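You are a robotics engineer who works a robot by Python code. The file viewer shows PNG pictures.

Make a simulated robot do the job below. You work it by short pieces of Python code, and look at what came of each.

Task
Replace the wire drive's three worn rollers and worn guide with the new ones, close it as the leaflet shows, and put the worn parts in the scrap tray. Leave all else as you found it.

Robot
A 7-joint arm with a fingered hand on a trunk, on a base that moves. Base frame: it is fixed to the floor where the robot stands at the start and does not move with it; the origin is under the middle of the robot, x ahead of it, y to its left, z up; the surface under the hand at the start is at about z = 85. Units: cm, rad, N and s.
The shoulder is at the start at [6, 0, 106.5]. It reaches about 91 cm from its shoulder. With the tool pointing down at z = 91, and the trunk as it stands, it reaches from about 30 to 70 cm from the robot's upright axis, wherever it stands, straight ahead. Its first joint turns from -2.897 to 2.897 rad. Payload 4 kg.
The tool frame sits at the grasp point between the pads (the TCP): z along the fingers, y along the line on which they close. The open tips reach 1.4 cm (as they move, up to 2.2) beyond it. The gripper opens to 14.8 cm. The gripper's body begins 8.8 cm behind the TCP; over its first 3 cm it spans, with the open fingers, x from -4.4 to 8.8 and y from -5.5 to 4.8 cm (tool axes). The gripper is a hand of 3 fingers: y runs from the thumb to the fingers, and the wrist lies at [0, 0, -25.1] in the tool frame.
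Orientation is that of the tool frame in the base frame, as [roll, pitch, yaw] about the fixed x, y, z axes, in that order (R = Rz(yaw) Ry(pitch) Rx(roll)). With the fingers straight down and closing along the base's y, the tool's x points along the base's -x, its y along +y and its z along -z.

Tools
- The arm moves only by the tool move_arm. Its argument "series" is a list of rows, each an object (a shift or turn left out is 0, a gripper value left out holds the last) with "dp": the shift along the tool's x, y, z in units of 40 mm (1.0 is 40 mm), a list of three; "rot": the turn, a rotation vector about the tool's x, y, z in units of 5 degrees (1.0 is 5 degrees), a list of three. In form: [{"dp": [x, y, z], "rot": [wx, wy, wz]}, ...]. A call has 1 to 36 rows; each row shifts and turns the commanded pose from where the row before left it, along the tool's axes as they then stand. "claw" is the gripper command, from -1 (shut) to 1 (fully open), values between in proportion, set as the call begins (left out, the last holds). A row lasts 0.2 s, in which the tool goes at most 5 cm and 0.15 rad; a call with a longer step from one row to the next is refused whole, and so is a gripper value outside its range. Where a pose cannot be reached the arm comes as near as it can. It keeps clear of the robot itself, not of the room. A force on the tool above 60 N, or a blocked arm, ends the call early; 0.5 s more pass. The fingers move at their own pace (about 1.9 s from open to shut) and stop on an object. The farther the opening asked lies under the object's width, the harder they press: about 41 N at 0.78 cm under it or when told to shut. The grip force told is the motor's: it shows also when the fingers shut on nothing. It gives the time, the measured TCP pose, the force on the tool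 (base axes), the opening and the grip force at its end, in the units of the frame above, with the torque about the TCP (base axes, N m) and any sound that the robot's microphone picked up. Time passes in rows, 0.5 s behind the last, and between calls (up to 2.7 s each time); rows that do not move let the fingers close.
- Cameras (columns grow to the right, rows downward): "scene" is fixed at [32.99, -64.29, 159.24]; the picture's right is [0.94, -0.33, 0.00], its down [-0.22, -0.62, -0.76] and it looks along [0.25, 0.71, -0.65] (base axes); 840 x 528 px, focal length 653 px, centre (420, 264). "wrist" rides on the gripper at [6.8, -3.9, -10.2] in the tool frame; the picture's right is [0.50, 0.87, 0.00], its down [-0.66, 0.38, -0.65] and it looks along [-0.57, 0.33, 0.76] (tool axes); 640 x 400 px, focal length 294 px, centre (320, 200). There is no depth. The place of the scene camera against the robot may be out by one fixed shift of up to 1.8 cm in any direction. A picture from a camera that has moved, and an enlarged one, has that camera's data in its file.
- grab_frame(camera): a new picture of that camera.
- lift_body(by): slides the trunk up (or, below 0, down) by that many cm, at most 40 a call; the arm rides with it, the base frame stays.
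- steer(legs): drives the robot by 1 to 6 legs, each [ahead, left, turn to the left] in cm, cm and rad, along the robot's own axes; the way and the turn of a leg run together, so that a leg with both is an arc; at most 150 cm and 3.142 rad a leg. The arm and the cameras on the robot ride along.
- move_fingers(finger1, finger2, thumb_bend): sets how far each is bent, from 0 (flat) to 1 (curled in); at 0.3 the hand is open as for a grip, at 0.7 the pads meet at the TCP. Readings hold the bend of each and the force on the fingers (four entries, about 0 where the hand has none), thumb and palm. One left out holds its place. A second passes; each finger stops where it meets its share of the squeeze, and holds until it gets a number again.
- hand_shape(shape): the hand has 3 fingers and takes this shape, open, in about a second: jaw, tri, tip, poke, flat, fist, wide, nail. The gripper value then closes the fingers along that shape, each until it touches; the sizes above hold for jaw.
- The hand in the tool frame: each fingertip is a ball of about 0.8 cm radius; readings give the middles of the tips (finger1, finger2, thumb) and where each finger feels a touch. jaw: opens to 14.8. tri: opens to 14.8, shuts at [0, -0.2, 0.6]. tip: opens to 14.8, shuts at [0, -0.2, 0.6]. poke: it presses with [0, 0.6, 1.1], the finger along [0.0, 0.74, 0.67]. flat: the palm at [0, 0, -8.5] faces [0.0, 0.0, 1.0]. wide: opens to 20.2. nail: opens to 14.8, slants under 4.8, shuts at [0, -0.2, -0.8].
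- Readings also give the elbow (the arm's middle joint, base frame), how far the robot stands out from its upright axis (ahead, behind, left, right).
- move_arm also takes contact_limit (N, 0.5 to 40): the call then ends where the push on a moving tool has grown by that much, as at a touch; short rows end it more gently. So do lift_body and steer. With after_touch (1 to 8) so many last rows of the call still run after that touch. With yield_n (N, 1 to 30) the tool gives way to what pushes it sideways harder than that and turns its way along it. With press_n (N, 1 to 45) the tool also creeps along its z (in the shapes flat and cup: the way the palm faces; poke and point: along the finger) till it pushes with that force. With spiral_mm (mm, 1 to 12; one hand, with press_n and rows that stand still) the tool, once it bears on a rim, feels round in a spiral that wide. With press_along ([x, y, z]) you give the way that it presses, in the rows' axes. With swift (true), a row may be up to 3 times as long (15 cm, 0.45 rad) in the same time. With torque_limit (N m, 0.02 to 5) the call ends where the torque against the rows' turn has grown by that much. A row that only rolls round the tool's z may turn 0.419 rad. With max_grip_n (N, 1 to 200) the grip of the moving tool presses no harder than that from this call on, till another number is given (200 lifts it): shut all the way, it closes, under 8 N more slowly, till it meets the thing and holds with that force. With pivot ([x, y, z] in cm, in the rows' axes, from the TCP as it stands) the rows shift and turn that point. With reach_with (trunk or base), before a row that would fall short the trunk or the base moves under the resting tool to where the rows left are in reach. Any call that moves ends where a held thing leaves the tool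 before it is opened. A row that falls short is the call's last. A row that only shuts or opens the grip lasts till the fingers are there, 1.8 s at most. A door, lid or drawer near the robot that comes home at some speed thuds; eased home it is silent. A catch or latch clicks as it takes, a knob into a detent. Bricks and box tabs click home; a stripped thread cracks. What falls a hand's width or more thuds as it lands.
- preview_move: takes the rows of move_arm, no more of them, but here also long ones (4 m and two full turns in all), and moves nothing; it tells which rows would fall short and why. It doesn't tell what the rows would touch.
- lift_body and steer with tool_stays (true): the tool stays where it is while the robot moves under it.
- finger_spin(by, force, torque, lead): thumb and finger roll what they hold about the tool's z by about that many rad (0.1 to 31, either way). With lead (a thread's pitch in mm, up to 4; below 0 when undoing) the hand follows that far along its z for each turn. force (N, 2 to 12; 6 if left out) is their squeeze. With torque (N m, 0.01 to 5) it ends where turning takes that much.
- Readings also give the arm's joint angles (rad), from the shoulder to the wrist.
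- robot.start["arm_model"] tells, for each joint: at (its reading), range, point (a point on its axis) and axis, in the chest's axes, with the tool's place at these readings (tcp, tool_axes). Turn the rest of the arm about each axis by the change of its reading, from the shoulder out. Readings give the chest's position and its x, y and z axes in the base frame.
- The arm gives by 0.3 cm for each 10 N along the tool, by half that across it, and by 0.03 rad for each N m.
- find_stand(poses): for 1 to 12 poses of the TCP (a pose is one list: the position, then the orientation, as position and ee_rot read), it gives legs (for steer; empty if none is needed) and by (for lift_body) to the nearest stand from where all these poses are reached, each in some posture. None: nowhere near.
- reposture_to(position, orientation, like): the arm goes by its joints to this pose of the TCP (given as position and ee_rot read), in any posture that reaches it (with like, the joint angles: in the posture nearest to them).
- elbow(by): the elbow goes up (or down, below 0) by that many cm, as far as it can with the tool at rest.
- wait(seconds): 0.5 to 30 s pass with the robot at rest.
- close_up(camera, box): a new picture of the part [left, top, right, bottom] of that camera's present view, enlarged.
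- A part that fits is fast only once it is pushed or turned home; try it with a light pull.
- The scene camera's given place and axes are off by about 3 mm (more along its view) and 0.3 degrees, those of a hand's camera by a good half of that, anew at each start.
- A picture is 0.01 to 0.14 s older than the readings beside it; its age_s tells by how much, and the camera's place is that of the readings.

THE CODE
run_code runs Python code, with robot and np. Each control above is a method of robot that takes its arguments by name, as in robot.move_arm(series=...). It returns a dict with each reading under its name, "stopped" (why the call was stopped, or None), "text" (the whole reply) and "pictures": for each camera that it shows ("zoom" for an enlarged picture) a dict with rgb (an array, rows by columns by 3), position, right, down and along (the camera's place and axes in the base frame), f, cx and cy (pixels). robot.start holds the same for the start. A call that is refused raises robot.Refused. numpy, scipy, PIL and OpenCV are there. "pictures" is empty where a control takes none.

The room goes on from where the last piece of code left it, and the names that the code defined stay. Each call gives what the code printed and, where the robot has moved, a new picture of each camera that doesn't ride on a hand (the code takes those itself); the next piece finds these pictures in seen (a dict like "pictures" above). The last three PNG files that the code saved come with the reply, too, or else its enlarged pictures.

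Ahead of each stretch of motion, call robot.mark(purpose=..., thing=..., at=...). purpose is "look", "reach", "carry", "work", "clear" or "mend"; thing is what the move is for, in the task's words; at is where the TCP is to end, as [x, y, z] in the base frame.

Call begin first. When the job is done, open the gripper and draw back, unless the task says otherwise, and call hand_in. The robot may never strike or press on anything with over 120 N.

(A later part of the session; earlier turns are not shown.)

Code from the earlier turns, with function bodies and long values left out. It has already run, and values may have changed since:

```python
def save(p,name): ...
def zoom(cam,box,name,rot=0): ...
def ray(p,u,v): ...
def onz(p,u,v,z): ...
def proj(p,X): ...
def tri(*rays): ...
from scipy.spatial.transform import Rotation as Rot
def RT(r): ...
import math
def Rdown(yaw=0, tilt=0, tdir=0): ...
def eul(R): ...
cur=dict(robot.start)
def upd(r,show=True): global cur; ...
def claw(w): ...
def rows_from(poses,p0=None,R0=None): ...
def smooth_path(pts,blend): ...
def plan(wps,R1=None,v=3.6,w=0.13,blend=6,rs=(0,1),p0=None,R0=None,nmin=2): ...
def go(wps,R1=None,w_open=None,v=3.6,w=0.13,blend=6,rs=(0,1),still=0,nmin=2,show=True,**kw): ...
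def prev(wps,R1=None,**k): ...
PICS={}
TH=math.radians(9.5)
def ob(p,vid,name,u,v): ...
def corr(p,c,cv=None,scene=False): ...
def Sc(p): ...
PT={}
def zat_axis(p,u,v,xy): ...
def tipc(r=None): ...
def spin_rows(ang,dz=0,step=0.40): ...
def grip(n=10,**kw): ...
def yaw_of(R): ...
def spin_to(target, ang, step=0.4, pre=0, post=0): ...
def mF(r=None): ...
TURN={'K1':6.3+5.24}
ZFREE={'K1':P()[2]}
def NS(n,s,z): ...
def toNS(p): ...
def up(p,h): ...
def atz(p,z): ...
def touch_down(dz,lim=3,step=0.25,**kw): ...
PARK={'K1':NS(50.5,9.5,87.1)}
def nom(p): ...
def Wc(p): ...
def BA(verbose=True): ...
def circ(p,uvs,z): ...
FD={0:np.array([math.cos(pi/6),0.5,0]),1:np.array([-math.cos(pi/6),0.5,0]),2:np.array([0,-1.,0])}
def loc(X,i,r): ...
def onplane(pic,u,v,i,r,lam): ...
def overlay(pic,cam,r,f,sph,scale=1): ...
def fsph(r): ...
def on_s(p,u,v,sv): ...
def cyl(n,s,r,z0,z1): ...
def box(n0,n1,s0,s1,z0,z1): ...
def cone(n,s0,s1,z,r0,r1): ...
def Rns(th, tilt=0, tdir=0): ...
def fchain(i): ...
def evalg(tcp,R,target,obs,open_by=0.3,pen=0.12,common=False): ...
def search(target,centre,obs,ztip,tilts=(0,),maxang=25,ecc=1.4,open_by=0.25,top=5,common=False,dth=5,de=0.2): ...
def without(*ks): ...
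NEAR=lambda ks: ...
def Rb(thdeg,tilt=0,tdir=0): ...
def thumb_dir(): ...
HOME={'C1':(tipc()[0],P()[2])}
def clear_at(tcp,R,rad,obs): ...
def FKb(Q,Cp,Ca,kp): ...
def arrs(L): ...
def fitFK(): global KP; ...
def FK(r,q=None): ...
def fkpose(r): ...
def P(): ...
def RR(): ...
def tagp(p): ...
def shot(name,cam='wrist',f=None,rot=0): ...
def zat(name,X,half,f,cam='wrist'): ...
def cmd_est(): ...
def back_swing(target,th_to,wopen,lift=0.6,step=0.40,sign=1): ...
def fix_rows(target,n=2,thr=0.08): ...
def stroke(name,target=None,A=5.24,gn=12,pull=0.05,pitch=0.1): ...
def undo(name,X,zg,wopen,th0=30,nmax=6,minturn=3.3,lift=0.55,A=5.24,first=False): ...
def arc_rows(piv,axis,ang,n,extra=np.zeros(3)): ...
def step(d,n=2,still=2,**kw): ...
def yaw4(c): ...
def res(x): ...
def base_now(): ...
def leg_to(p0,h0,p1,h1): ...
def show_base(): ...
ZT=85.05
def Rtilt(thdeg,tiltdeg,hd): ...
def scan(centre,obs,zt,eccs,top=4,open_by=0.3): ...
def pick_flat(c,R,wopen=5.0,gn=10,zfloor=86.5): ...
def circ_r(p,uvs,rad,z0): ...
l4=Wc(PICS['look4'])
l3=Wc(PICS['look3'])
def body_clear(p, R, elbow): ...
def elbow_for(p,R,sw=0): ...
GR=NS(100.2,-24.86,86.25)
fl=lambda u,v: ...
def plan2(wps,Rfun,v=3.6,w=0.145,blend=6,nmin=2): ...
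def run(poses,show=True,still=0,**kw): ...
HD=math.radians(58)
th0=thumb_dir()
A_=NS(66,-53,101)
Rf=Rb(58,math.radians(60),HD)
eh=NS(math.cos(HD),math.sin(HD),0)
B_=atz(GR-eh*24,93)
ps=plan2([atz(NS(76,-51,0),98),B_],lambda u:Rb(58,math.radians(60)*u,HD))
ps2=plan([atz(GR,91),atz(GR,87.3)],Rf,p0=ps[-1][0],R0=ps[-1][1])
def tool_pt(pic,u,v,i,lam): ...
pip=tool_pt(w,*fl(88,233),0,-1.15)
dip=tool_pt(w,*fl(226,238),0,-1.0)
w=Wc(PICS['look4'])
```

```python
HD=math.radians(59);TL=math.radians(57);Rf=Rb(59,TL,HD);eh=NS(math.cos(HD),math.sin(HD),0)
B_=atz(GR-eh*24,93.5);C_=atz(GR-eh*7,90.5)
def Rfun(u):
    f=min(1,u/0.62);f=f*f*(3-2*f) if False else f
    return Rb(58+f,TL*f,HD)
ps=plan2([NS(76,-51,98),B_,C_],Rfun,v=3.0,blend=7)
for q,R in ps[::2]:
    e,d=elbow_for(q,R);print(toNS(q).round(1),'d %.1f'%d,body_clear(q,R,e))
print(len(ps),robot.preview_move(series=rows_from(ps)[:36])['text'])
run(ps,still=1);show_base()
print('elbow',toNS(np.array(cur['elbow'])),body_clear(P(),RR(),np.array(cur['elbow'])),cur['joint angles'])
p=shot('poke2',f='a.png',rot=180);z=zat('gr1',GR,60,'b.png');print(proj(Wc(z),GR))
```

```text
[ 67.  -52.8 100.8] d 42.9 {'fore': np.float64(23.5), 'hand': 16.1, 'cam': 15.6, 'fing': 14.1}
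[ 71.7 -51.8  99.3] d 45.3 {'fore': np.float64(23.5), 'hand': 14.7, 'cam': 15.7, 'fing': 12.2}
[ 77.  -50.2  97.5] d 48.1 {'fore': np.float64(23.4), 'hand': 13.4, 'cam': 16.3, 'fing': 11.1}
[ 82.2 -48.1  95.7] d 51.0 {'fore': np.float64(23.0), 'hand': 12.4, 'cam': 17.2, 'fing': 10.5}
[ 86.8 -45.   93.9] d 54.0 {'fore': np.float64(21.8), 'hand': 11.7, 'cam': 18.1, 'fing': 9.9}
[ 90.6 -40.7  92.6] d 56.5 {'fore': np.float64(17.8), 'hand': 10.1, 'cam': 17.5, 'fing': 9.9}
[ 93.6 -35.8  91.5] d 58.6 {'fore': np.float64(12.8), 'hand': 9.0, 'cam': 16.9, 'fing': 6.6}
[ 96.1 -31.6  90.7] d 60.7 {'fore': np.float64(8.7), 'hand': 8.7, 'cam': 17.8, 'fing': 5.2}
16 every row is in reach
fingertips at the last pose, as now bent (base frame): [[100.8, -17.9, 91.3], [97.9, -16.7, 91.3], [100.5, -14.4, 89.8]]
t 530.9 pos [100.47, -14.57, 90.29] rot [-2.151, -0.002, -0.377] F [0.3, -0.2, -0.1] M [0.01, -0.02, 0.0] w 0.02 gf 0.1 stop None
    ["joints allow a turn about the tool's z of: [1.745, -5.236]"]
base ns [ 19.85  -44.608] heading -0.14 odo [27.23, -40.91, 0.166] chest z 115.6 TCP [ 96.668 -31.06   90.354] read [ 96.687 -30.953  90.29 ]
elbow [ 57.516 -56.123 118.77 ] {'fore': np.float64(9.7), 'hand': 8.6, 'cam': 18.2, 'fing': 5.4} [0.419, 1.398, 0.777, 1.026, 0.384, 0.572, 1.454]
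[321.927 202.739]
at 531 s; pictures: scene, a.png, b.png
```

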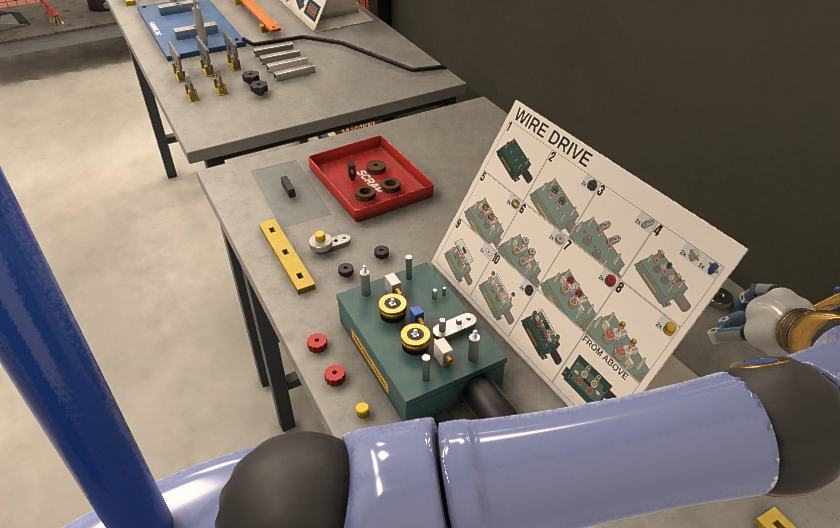

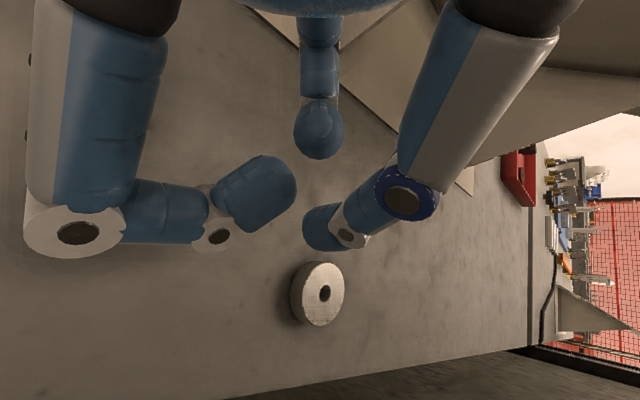

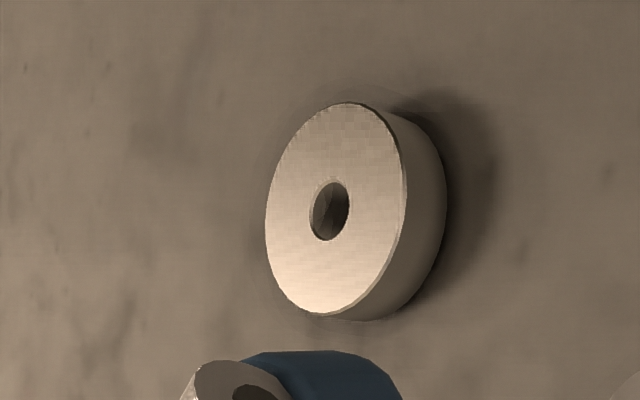

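```python
w=Wc(PICS['gr1']);c,r_,e=circ(w,[(345,103),(385,122),(407,190),(392,258),(355,305),(325,315),(285,295),(265,230),(280,160),(310,119)],86.25);print(toNS(c),r_,e,toNS(onz(w,329.5,209,86.25)))
GR=(c+onz(w,329.5,209,86.25))/2
toff=Rf@np.array(cur['fingertips'][2]);T=up(GR,1.3)-toff
e_,d=elbow_for(T-[0,0,0.7],Rf,math.radians(45));print(toNS(T),d,toNS(e_),body_clear(T,Rf,e_),body_clear(T,Rf,elbow_for(T,Rf,0)[0]))
prev([up(T,1.5),T,T-[0,0,1]],Rf)
go([up(T,1.8),T],Rf,v=1.6,blend=2,still=1);show_base()
print('elbow',toNS(np.array(cur['elbow'])),body_clear(P(),RR(),np.array(cur['elbow'])),'tip',toNS(P()+RR()@np.array(cur['fingertips'][2])))
z=zat('gr2',GR,60,'b.png');zat('gr2s',GR,30,'a.png',cam='scene')
```

```text
[100.066 -25.15   86.25 ] 1.9624081955452692 0.017168386990837226 [100.105 -25.109  86.25 ]
[ 99.772 -25.534  87.832] 64.7940189680214 [ 59.307 -49.205 113.062] {'fore': np.float64(4.8), 'hand': 7.3, 'cam': 18.6, 'fing': 6.1} {'fore': np.float64(3.1), 'hand': 7.3, 'cam': 18.6, 'fing': 6.1}
4 every row is in reach
fingertips at the last pose, as now bent (base frame): [[102.9, -12.3, 87.8], [99.9, -11.0, 87.8], [102.7, -8.1, 86.5]]
t 532.7 pos [102.5, -8.67, 87.72] rot [-2.143, 0.001, -0.373] F [-0.6, 0.2, -0.1] M [0.0, 0.0, 0.03] w 0.02 gf 0.0 stop None
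    ["joints allow a turn about the tool's z of: [1.571, -5.061]"]
base ns [ 19.846 -44.628] heading -0.14 odo [27.23, -40.91, 0.166] chest z 115.6 TCP [ 99.693 -25.559  87.816] read [ 99.663 -25.468  87.72 ]
elbow [ 59.311 -49.214 114.22 ] {'fore': np.float64(4.8), 'hand': 7.2, 'cam': 18.5, 'fing': 6.1} tip [100.006 -25.153  87.536]
at 533 s; pictures: scene, b.png, a.png
```

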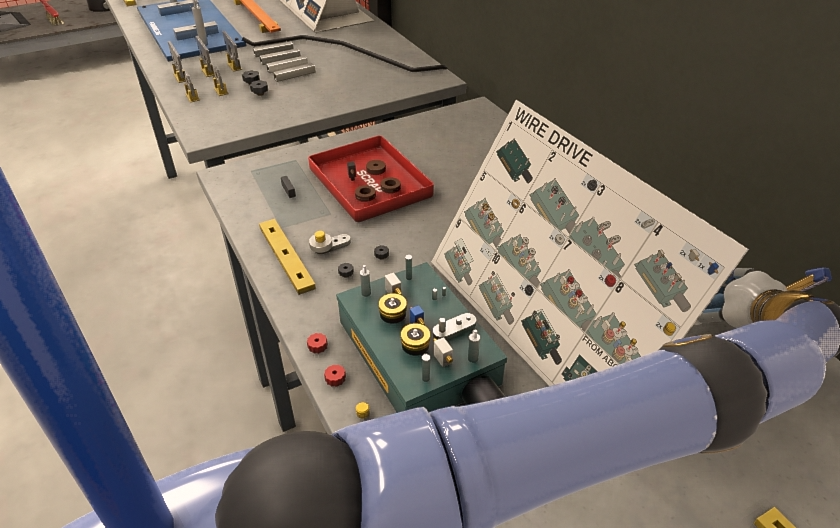

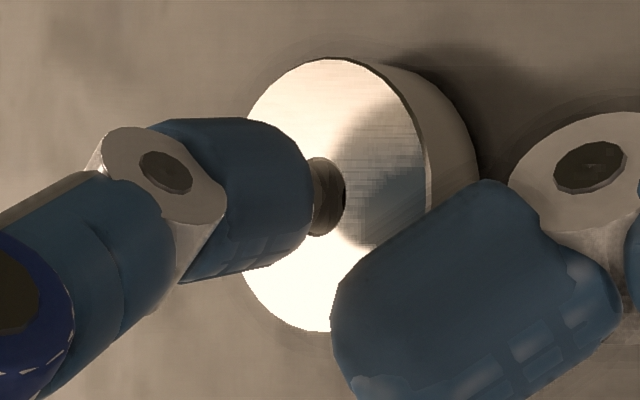

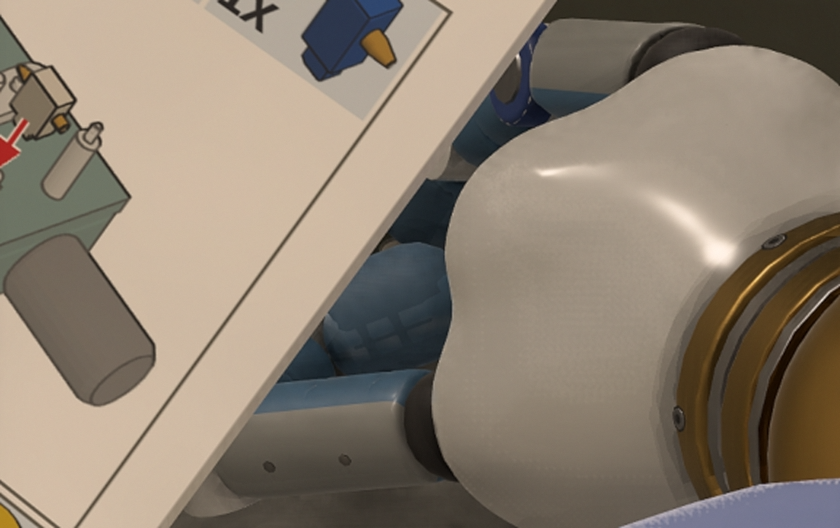

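```python
r=touch_down(1.2,2,step=0.15);print('tip',toNS(P()+RR()@np.array(cur['fingertips'][2])),cur.get('touch'))
GE=NS(86.5,-47.5,86.25);dd=(GE-GR);dd[2]=0;dd/=np.linalg.norm(dd)
robot.mark(purpose='carry',thing='new pressure roller',at=(P()+(GE-GR)).tolist())
def slide(dist,v=0.8,pn=3):
    n=int(math.ceil(dist/v))+1;sp=np.ones(n);sp[0]=sp[-1]=0.5;sp/=sp.sum();R=RR()
    return upd(robot.move_arm(series=[{'dp':(R.T@dd*dist*f/4).tolist()} for f in sp],press_n=pn,press_along=(R.T@np.array([0,0,-1.])).tolist()))
r=slide(5);tp=P()+RR()@np.array(cur['fingertips'][2]);print('tip',toNS(tp),cur.get('touch'))
z=zat('gr3',atz(tp,86.25),60,'b.png')
```

```text
t 534.7 pos [102.44, -8.66, 87.18] rot [-2.141, -0.001, -0.375] F [-0.3, 0.9, -0.2] M [0.01, -0.03, -0.01] w 0.02 gf 0.0 stop stopped in row 7: the force on the tool changed by as much as was asked; the commanded pose now lies on the row's line, as far along as the tool got
    ['touch: [-, -, [-0.21, 0.73, 0.68]]', "joints allow a turn about the tool's z of: [1.571, -5.061]", "stopped in row 7: the force on the tool changed by as much as was asked; the commanded pose now lies on the row's line, as far along as the tool got"]
tip [ 99.958 -25.181  86.884] [None, None, [-0.21, 0.73, 0.68]]
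t 536.8 pos [100.74, -13.29, 87.02] rot [-2.14, -0.002, -0.375] F [0.6, 1.6, 3.6] M [0.03, -0.01, 0.04] w 0.02 gf 0.0 stop None
    ['touch: [-, -, [-0.1, 0.38, 1.13]]', "joints allow a turn about the tool's z of: [1.745, -5.061]"]
tip [ 97.404 -29.325  86.844] [None, None, [-0.1, 0.38, 1.13]]
at 537 s; pictures: scene, b.png
```

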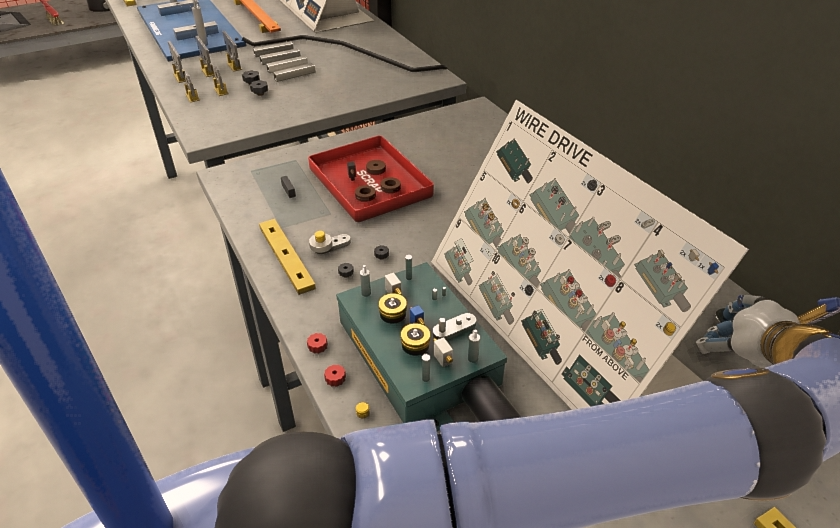

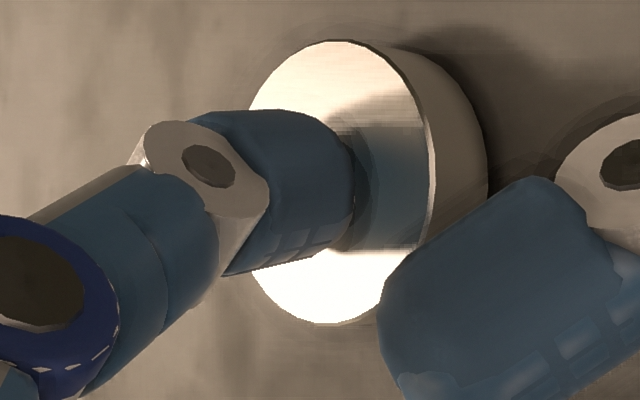

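```python
r=slide(float((GE-atz(tp,86.25))@dd),v=1.0);tp=P()+RR()@np.array(cur['fingertips'][2]);print('tip',toNS(tp),cur.get('touch'));show_base()
z=zat('gr4',atz(tp,86.25),60,'b.png')
GR2=atz(tp,86.25)
th_end=210
def Rfun2(u):
    f=np.clip((u-0.12)/0.88,0,1);return Rb(59+(th_end-59)*f,TL*(1-min(1,f*1.5)),HD)
ps=plan2([up(P(),5),atz(GR2,93)],Rfun2,blend=3)
for q,R in ps[::3]:
    e,d=elbow_for(q,R,math.radians(45));print(toNS(q).round(1),'d %.1f'%d,body_clear(q,R,e),'cam z',(q+R@np.array([7.5,-4.3,-11.2]))[2].round(1))
print(len(ps),robot.preview_move(series=rows_from(ps)[:36])['text'])
```

```text
t 541.9 pos [93.01, -33.06, 87.07] rot [-2.14, -0.002, -0.375] F [0.1, 0.0, 2.8] M [0.05, 0.01, 0.0] w 0.02 gf 0.1 stop None
    ['touch: [-, -, [-0.07, 0.43, 1.01]]', "joints allow a turn about the tool's z of: [2.269, -5.061]"]
tip [ 86.426 -47.599  86.702] [None, None, [-0.07, 0.43, 1.01]]
base ns [ 19.827 -44.624] heading -0.14 odo [27.23, -40.91, 0.166] chest z 115.6 TCP [ 86.228 -48.021  87.072] read [ 86.278 -47.958  87.07 ]
[ 86.2 -48.   87.1] d 55.9 {'fore': np.float64(25.5), 'hand': 15.8, 'cam': 22.5, 'fing': 14.0} cam z 96.9
[ 86.2 -48.   87.8] d 55.7 {'fore': np.float64(25.5), 'hand': 15.7, 'cam': 22.2, 'fing': 13.9} cam z 97.7
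[ 86.2 -48.   88.6] d 55.3 {'fore': np.float64(22.8), 'hand': 14.3, 'cam': 17.5, 'fing': 14.2} cam z 101.4
[ 86.2 -48.   89.3] d 55.7 {'fore': np.float64(19.3), 'hand': 12.7, 'cam': 12.8, 'fing': 12.9} cam z 103.2
[ 86.2 -48.   90.1] d 57.0 {'fore': np.float64(15.4), 'hand': 11.0, 'cam': 8.9, 'fing': 12.1} cam z 103.5
[ 86.2 -48.   90.8] d 58.9 {'fore': np.float64(11.7), 'hand': 9.4, 'cam': 6.0, 'fing': 11.8} cam z 103.0
[ 86.3 -47.9  91.6] d 60.5 {'fore': np.float64(9.7), 'hand': 8.4, 'cam': 3.7, 'fing': 12.0} cam z 102.8
[ 86.3 -47.9  92.3] d 60.5 {'fore': np.float64(9.9), 'hand': 8.2, 'cam': 2.8, 'fing': 10.7} cam z 103.5
[ 86.4 -47.6  92.9] d 60.7 {'fore': np.float64(10.1), 'hand': 7.8, 'cam': 4.0, 'fing': 8.9} cam z 104.1
26 every row is in reach
fingertips at the last pose, as now bent (base frame): [[92.8, -30.6, 96.2], [94.9, -33.1, 96.1], [93.1, -32.5, 92.3]]
at 542 s; pictures: scene, b.png
```

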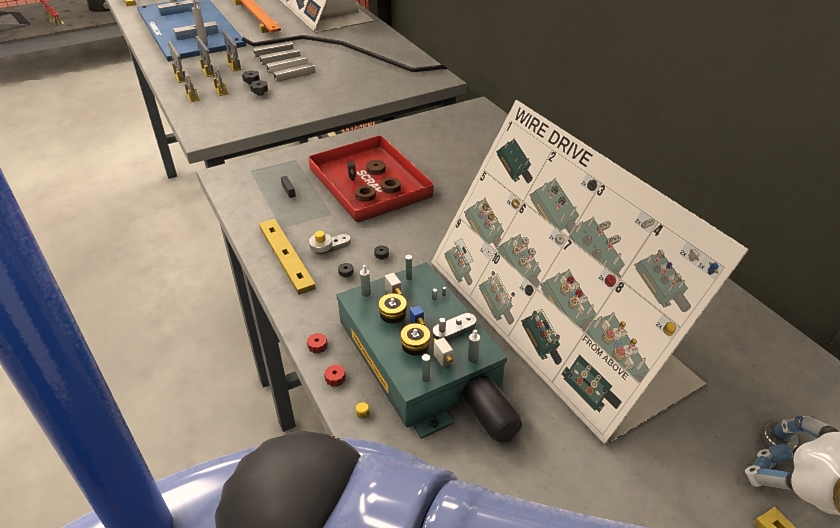

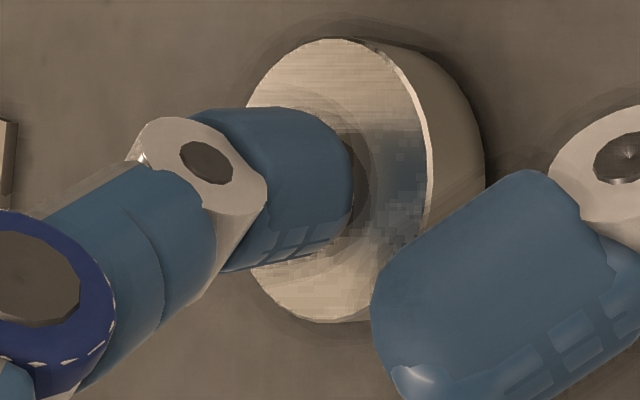

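```python
robot.mark(purpose='reach',thing='new pressure roller',at=atz(GR2,86.5).tolist())
def Rfun2(u):
    f=np.clip((u-0.15)/0.85,0,1);return Rb(59+(75-59)*f,TL*(1-f),HD)
ps=plan2([up(P(),2.5),atz(GR2,91)],Rfun2,blend=2)
run(ps);show_base()
upd(robot.hand_shape(shape='tip'))
z=zat('gr5',GR2,60,'b.png');print(proj(Wc(z),GR2));p=shot('look5',f='a.png',rot=180)
```

```text
t 545.2 pos [93.11, -32.5, 90.84] rot [-3.139, 0.002, -0.093] F [0.5, -0.8, -0.4] M [-0.02, 0.0, -0.01] w 0.02 gf 0.1 stop None
    ["joints allow a turn about the tool's z of: [1.571, -5.236]"]
base ns [ 19.838 -44.616] heading -0.14 odo [27.23, -40.91, 0.166] chest z 115.6 TCP [ 86.429 -47.446  90.85 ] read [ 86.469 -47.422  90.84 ]
t 546.1 pos [93.11, -32.5, 90.83] rot [-3.139, 0.002, -0.093] F [-0.2, 0.0, -0.2] M [0.0, -0.02, 0.04] w 14.74 gf 0.1 stop None
[323.123 201.699]
at 546 s; pictures: scene, b.png, a.png
```

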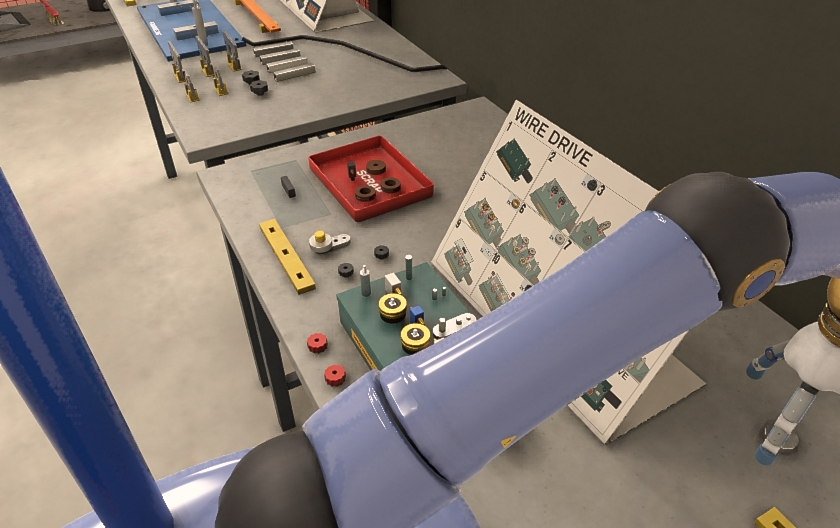

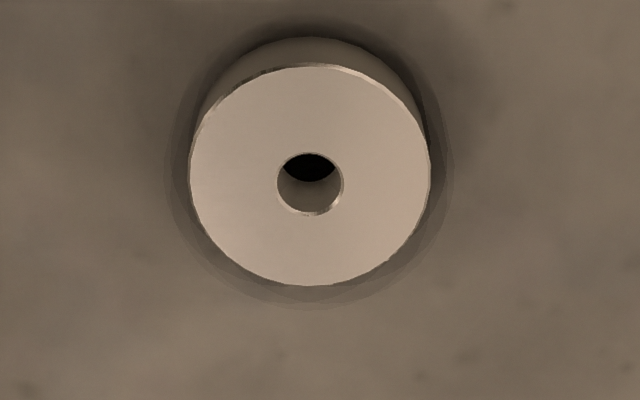

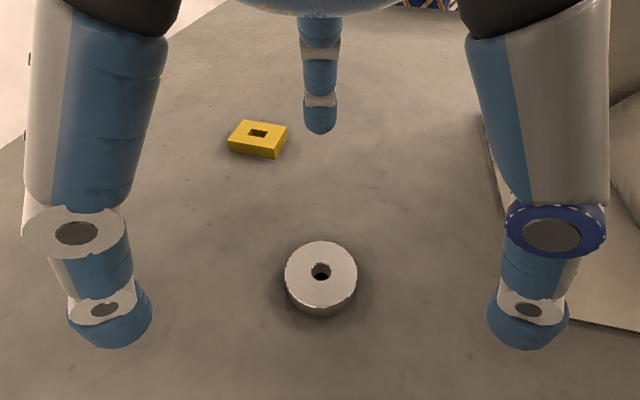

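```python
w=Wc(PICS['gr5']);c,r_,e=circ(w,[(189,178),(215,104),(310,64),(400,100),(431,178),(398,253),(310,286),(222,253)],86.25);print(toNS(c),r_,e,toNS(onz(w,310,184,86.25)))
GR2=(c+onz(w,310,184,86.25))/2
go([atz(GR2,88.4),atz(GR2,86.95)],Rb(75),w_open=5.0,v=0.9,blend=0.8,nmin=7)
r=touch_down(0.8,1.2,step=0.13);print('at',toNS(P()))
r=upd(robot.move_arm(series=[{'dp':[0,0,-0.02/4]},{}],claw=-1,max_grip_n=10));print(toNS(P()),toNS(tipc()[0]),tipc()[1:],cur['fingertips'],cur['finger forces'])
AX2=NS(54.72,-14.92,94.02)
robot.mark(purpose='carry',thing='new pressure roller',at=atz(AX2,94.8).tolist())
go([atz(P(),93),NS(68,-57,102.5)],Rb(90),blend=5,rs=(0.4,1))
print(cur['fingertips'],cur['finger forces'],body_clear(P(),RR(),np.array(cur['elbow'])))
if cur['gripper_width']>3:
    p,h=base_now();leg=leg_to(p,h,NS(3,2,0)[:2],TH);print(leg)
    r=upd(robot.steer(legs=[leg]));show_base();print(cur['fingertips'])
z=zat('gr6',up(P(),-1),100,'a.png')
```

```text
[ 86.674 -47.303  86.25 ] 1.9775775193567673 0.01626671074322794 [ 86.676 -47.305  86.25 ]
t 548.0 pos [93.21, -32.54, 87.01] rot [3.133, 0.003, -0.093] F [-0.8, -0.1, 0.0] M [0.0, 0.01, -0.01] w 5.47 gf 0.0 stop None
    ["joints allow a turn about the tool's z of: [1.571, -5.236]"]
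t 549.5 pos [93.33, -32.31, 86.55] rot [3.133, 0.003, -0.093] F [0.1, 0.2, 0.2] M [0.0, 0.02, 0.01] w 5.08 gf 0.0 stop stopped in row 5: the force on the tool changed by as much as was asked; the commanded pose now lies on the row's line, as far along as the tool got
    ["joints allow a turn about the tool's z of: [1.571, -5.236]", "stopped in row 5: the force on the tool changed by as much as was asked; the commanded pose now lies on the row's line, as far along as the tool got"]
at [ 86.649 -47.321  86.589]
t 551.4 pos [93.35, -32.31, 86.59] rot [3.133, 0.003, -0.093] F [0.0, 0.0, 0.7] M [0.0, -0.02, -0.04] w 3.76 gf 6.7 stop None
    ['touch: [[1.67, 1.12, 0.54], [-1.76, 0.87, 0.62], [0.15, -2.07, 0.45]]', "joints allow a turn about the tool's z of: [1.571, -5.236]"]
[ 86.664 -47.298  86.621] [ 86.582 -47.319  86.078] (array([-0.071,  0.036]), np.float64(2.496448291431572)) [[2.07, 1.32, 0.52], [-2.23, 1.29, 0.58], [-0.05, -2.46, 0.53]] [5.6, 6.2, 0.0, 0.0, 5.8, 0.0]
t 554.2 pos [76.4, -44.82, 102.49] rot [3.141, -0.001, 0.162] F [-0.2, 0.1, -1.5] M [0.01, 0.02, -0.02] w 3.6 gf 9.7 stop None
    ['touch: [[1.7, 1.13, 0.57], [-1.82, 0.96, 0.45], [0.17, -2.01, 0.52]]', "joints allow a turn about the tool's z of: [2.618, -5.236]"]
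[[2.07, 1.32, 0.52], [-2.17, 1.27, 0.47], [0.02, -2.51, 0.64]] [7.3, 8.2, 0.0, 0.0, 8.2, 0.0] {'fore': np.float64(25.9), 'hand': 19.1, 'cam': 15.1, 'fing': 17.8}
[-16.902061009109033, 46.60755691208286, 0.0023837501663436234]
t 558.0 pos [52.37, -2.05, 102.51] rot [3.14, -0.001, 0.161] F [-0.7, 0.0, -1.0] M [0.0, 0.01, 0.0] w 3.65 gf 10.5 stop None
    ['touch: [[1.7, 1.13, 0.46], [-1.84, 0.94, 0.49], [0.1, -1.95, 0.53]]']
base ns [3.34  1.662] heading -0.26 odo [3.4, 2.06, 0.164] chest z 115.59 TCP [ 51.312 -10.685 102.52 ] read [ 51.313 -10.665 102.51 ]
[[2.07, 1.32, 0.52], [-2.15, 1.2, 0.54], [0.02, -2.51, 0.64]]
at 558 s; pictures: scene, a.png
```

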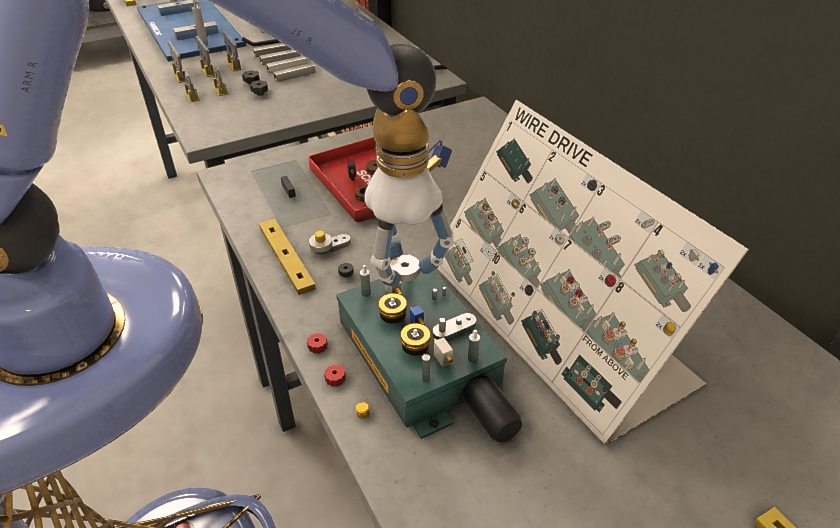

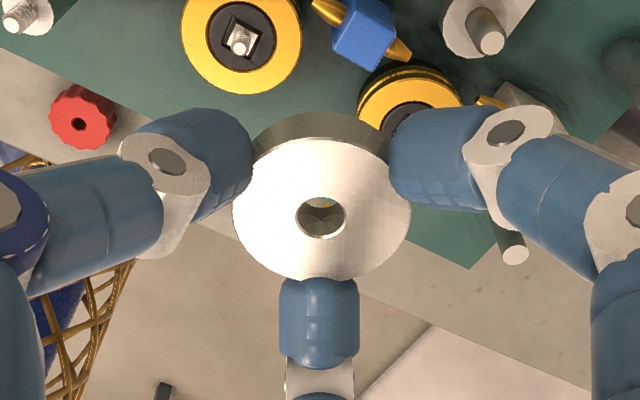

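```python
w=Wc(PICS['gr6']);print('stud1',toNS(onz(w,240,45,94.05)),'axle',toNS(onz(w,492,42,94.02)))
a=circ_r(w,[(232,207),(256,156),(321,137),(387,157),(411,207),(385,263),(321,283),(257,262)],1.975,102.2);print('roller',toNS(a[0]),a[1:],RR().T@(a[0]-PICS['gr6']['tcp']))
ro=RR().T@(a[0]-PICS['gr6']['tcp'])
Pt=atz(AX2-RR()@np.r_[ro[:2],0],96.0)
go([atz(Pt,99),Pt],Rb(90),blend=3,v=2,still=1)
z=zat('gr7',up(P(),-1),70,'a.png');zat('gr7s',up(AX2,0.5),24,'b.png',cam='scene');print(toNS(P()))
```

```text
stud1 [50.711 -8.13  94.05 ] axle [ 54.743 -14.992  94.02 ]
roller [ 51.382 -10.672 102.235] (1.9749999999990138, np.float64(0.040553902907021655)) [ 0.091 -0.021  0.253]
t 559.8 pos [56.43, -5.81, 96.14] rot [-3.141, 0.001, 0.161] F [0.6, 1.1, -1.0] M [0.0, 0.0, 0.03] w 3.65 gf 9.9 stop None
    ['touch: [[1.78, 1.04, 0.53], [-1.79, 0.92, 0.51], [0.14, -1.96, 0.52]]', "joints allow a turn about the tool's z of: [2.618, -5.061]"]
[ 54.687 -15.024  96.079]
at 560 s; pictures: scene, a.png, b.png
```

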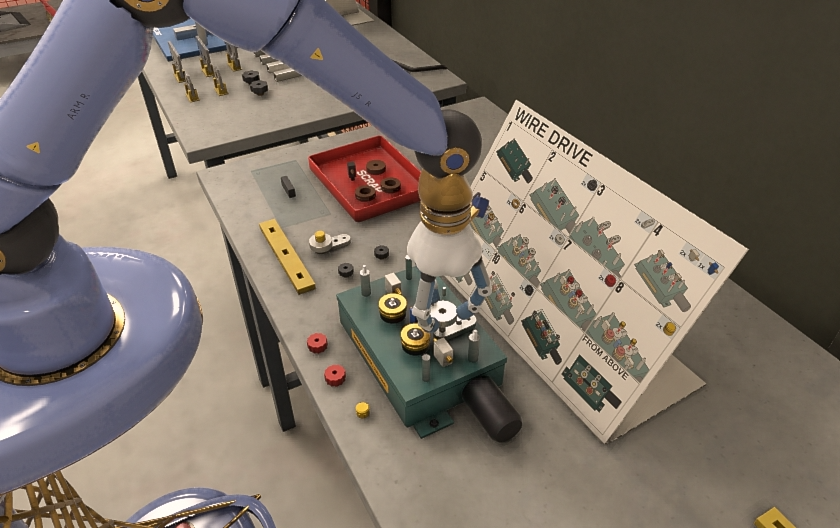

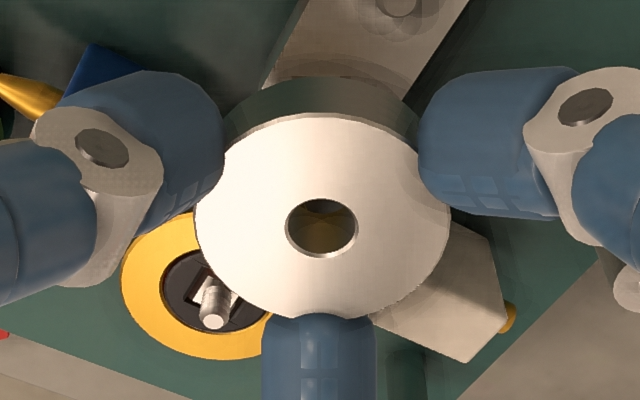

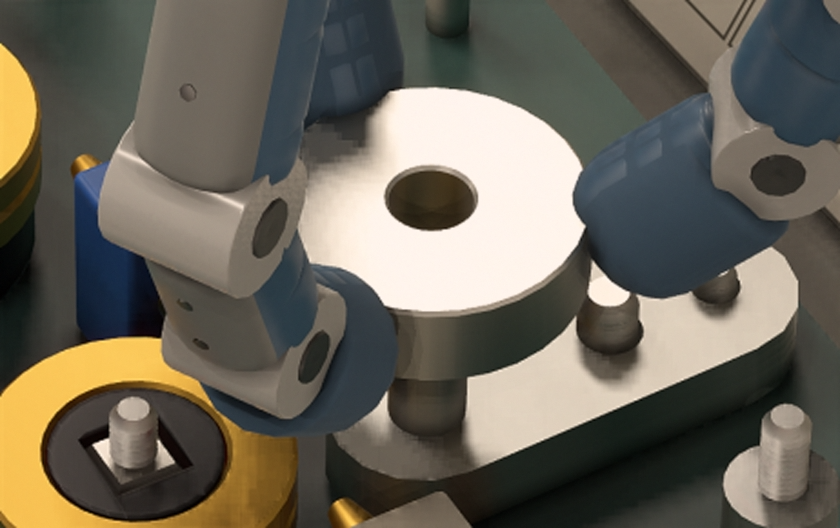

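```python
import inspect
print(toNS(P()), cur.get('opening'), cur.get('grip_force') )
zat('gr8', AX2, 110, 'a.png', cam='wrist')
zat('gr8s', AX2, 35, 'b.png', cam='scene')
print(AX2, toNS(AX2))
```

```text
[ 54.687 -15.024  96.079] None None
[56.432 -5.684 94.02 ] [ 54.72 -14.92  94.02]
at 560 s; pictures: a.png, b.png
```

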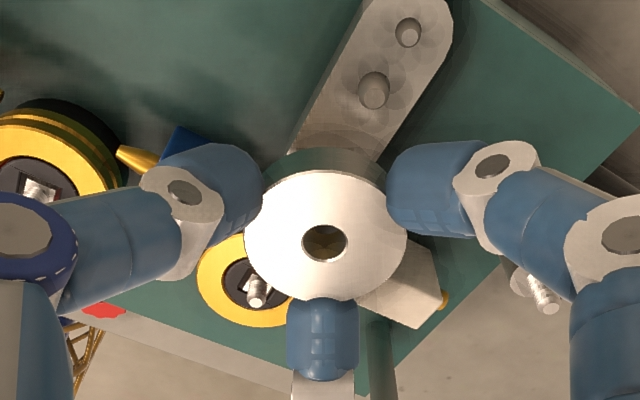

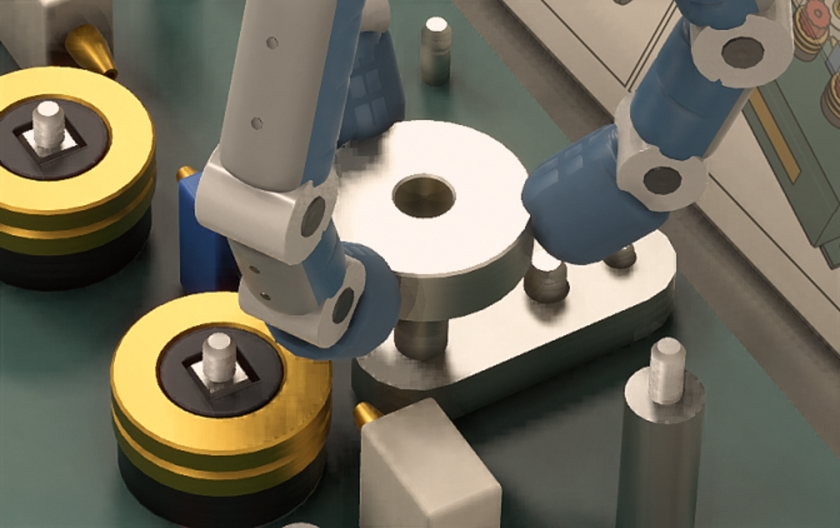

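```python
z=PICS['gr8s'];c=Sc(z)
print('bore scene',toNS(onz(c,424,195,P()[2]-0.25)),'axle base',toNS(onz(c,421.5,343,92.1)))
z=PICS['gr8'];c=Wc(z)
print('bore wrist',toNS(onz(c,325,242.5,P()[2]-0.25)))
print('tri',tri)
robot.mark(purpose='carry',thing='new pressure roller onto the right axle',at=atz(P(),94.75).tolist())
r=touch_down(1.33,3,step=0.15)
print(toNS(P()),toNS(mF()),cur['fingertips'],cur['finger forces'])
zat('gr9s', AX2, 35, 'b.png', cam='scene');zat('gr9', AX2, 110, 'a.png', cam='wrist')
```

```text
bore scene [ 54.698 -14.953  95.829] axle base [ 54.678 -15.066  92.1  ]
bore wrist [ 54.751 -14.999  95.829]
tri <function tri at 0x7f2cfd0d18a0>
t 562.0 pos [56.47, -5.72, 94.88] rot [-3.141, -0.001, 0.161] F [-0.2, -0.4, -0.8] M [-0.01, 0.05, 0.01] w 3.68 gf 10.1 stop None
    ['touch: [[1.76, 0.97, 0.49], [-1.82, 0.98, 0.46], [0.08, -2.0, 0.57]]', "joints allow a turn about the tool's z of: [2.618, -5.061]"]
[ 54.71  -14.977  94.806] [-0.263 -0.362 -0.8  ] [[2.19, 1.14, 0.55], [-2.18, 1.35, 0.49], [0.02, -2.51, 0.64]] [7.8, 8.0, 0.1, 0.0, 8.9, 0.0]
at 562 s; pictures: scene, b.png, a.png
```

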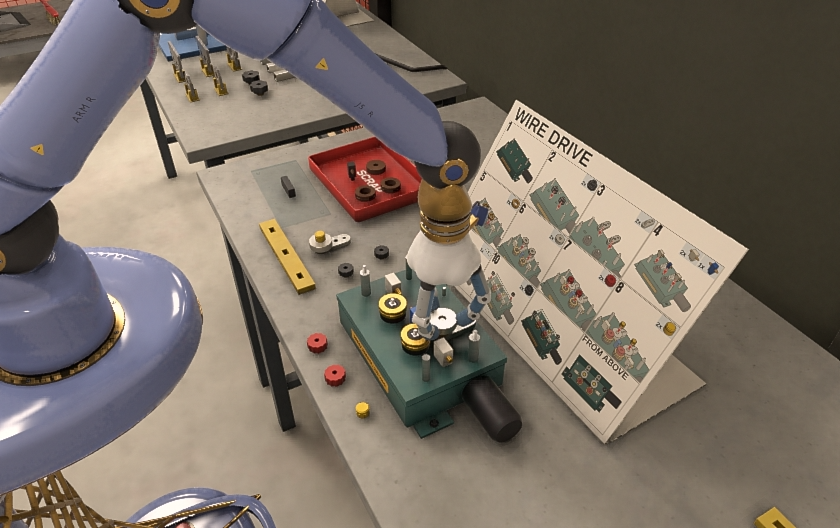

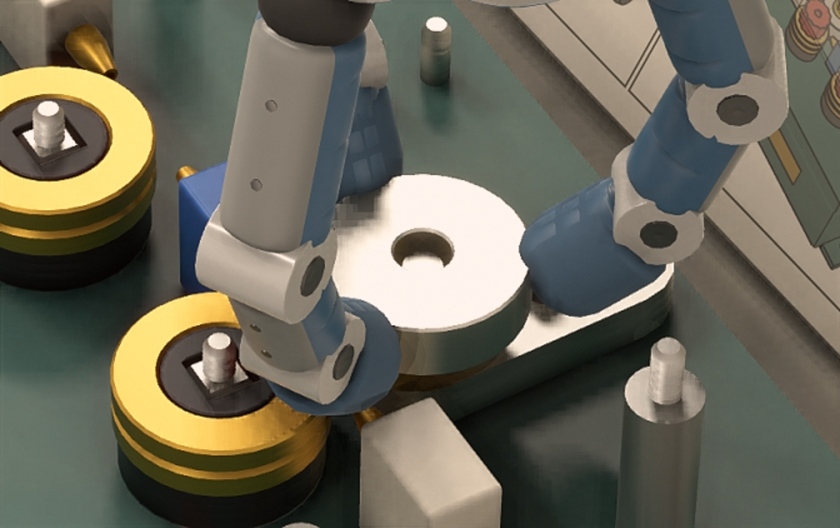

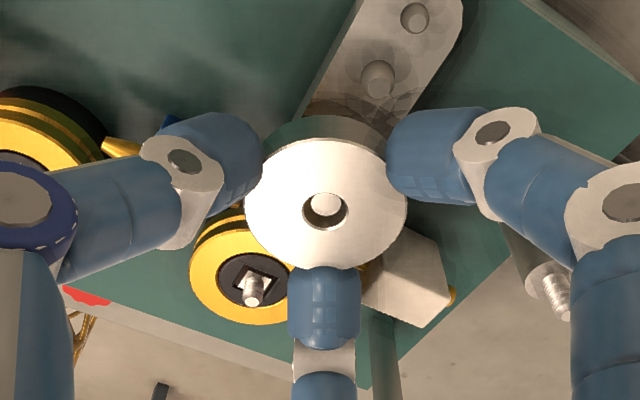

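```python
robot.mark(purpose='clear',thing='new pressure roller',at=P().tolist())
r=upd(robot.move_arm(series=[{},{}],claw=claw(4.35)))
zat('gr10s', AX2, 35, 'b.png', cam='scene');zat('gr10', AX2, 110, 'a.png', cam='wrist')
```

```text
t 563.2 pos [56.48, -5.72, 94.85] rot [-3.141, -0.001, 0.161] F [-0.4, -0.5, 0.2] M [0.01, 0.01, 0.0] w 4.26 gf 0.0 stop None
    ['mean force: [0.06, 0.09, -0.67]', "joints allow a turn about the tool's z of: [2.618, -5.061]"]
at 563 s; pictures: scene, b.png, a.png
```

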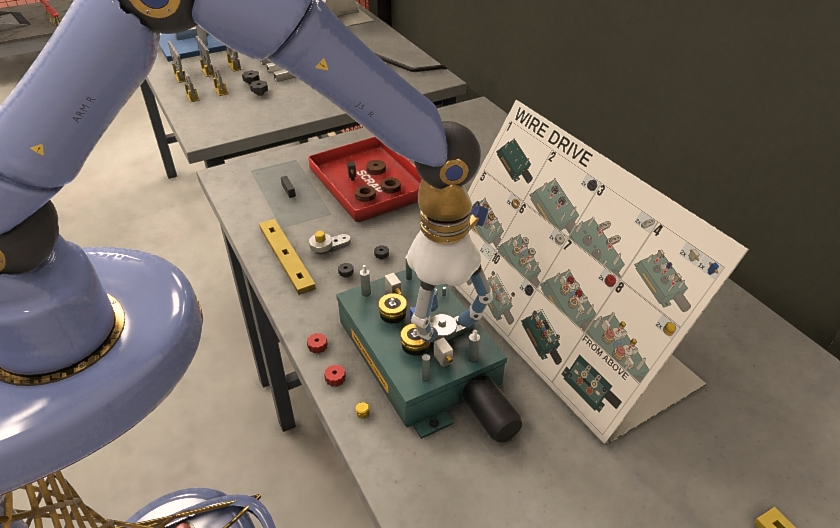

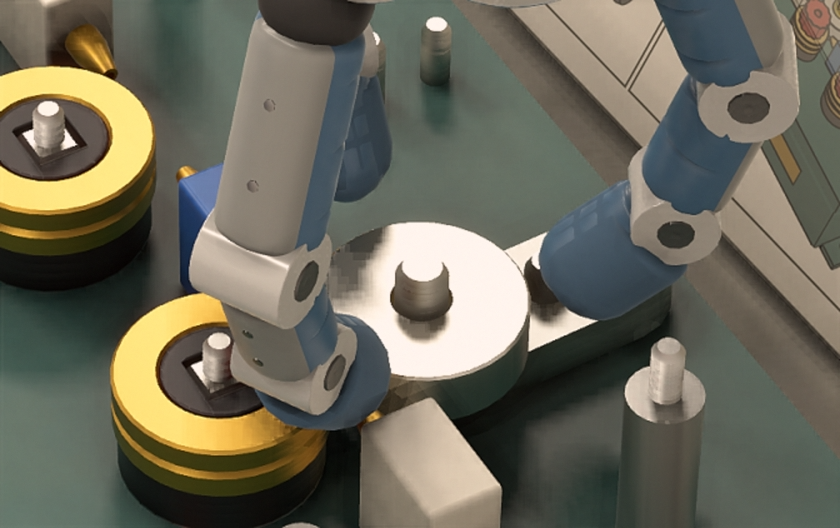

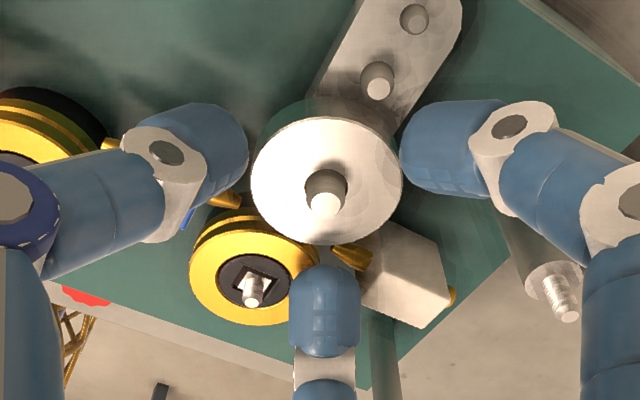

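```python
c=Sc(PICS['gr10s']);w=Wc(PICS['gr10'])
for z in (93.0,93.1,93.2,93.3,93.4): print(z,proj(c,atz(AX2,z)),proj(w,atz(AX2,z)))
print(proj(c,AX2),proj(w,AX2))
print({k:toNS(v) if np.ndim(v)==1 and len(v)==3 else v for k,v in PARK.items()})
print(HOME,PT,ZFREE,TURN)
zat('rk_park',NS(40.2,-7,86.5),45,'a.png',cam='scene')
zoom('scene',[455,95,755,450],'b.png')
```

```text
93.0 [420.597 303.163] [321.365 178.43 ]
93.1 [420.719 299.362] [321.357 180.536]
93.2 [420.842 295.556] [321.35  182.665]
93.3 [420.965 291.744] [321.343 184.817]
93.4 [421.088 287.926] [321.335 186.993]
[421.856 264.132] [321.287 201.041]
{'K1': array([50.395,  9.383, 86.924]), 'K2': array([57.675, 10.832, 87.106]), 'cover': array([51.004, 37.002, 87.222]), 'A1': array([49.308, 17.676, 89.044]), 'R1': array([40.22 , -3.454, 86.698]), 'C2': array([ 41.083, -17.508,  86.436]), 'R2': array([ 40.09 , -10.327,  86.654])}
{'C1': (array([55.205,  0.942, 94.422]), np.float64(94.97883128779785)), 'C2': (array([56.384, -5.706, 94.245]), np.float64(94.75162237158119)), 'D1': (array([51.312,  0.331, 92.764]), np.float64(93.35715234320483)), 'D2': (array([52.431, -6.387, 92.965]), np.float64(93.50282795838719)), 'P2': (array([56.434, -5.725, 93.077]), np.float64(93.53812724069488))} {'K1': array([48.739,  5.8  , 97.262]), 'K2': array([ 58.832, -11.063,  97.228]), 'P_near': array([ 51.773, -12.263,  95.264]), 'R1': array([51.202,  0.396, 94.691]), 'R2': array([52.318, -6.285, 94.691]), 'cornerL': array([44.521,  7.083, 91.01 ]), 'C1': array([55.263,  1.055, 94.669]), 'ST1': array([48.746,  5.835, 96.435]), 'ST2': array([ 58.877, -11.064,  96.419])} {'K1': np.float64(98.37694154664734), 'K2': np.float64(98.19516548879426), 'R1': np.float64(95.55089175586775), 'R2': np.float64(95.49488046584152)} {'K1': 27.260000000000005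, 'K2': 26.200000000000003, 'R1': 27.87150383789755, 'R2': 26.200000000000003}
at 563 s; pictures: a.png, b.png
```

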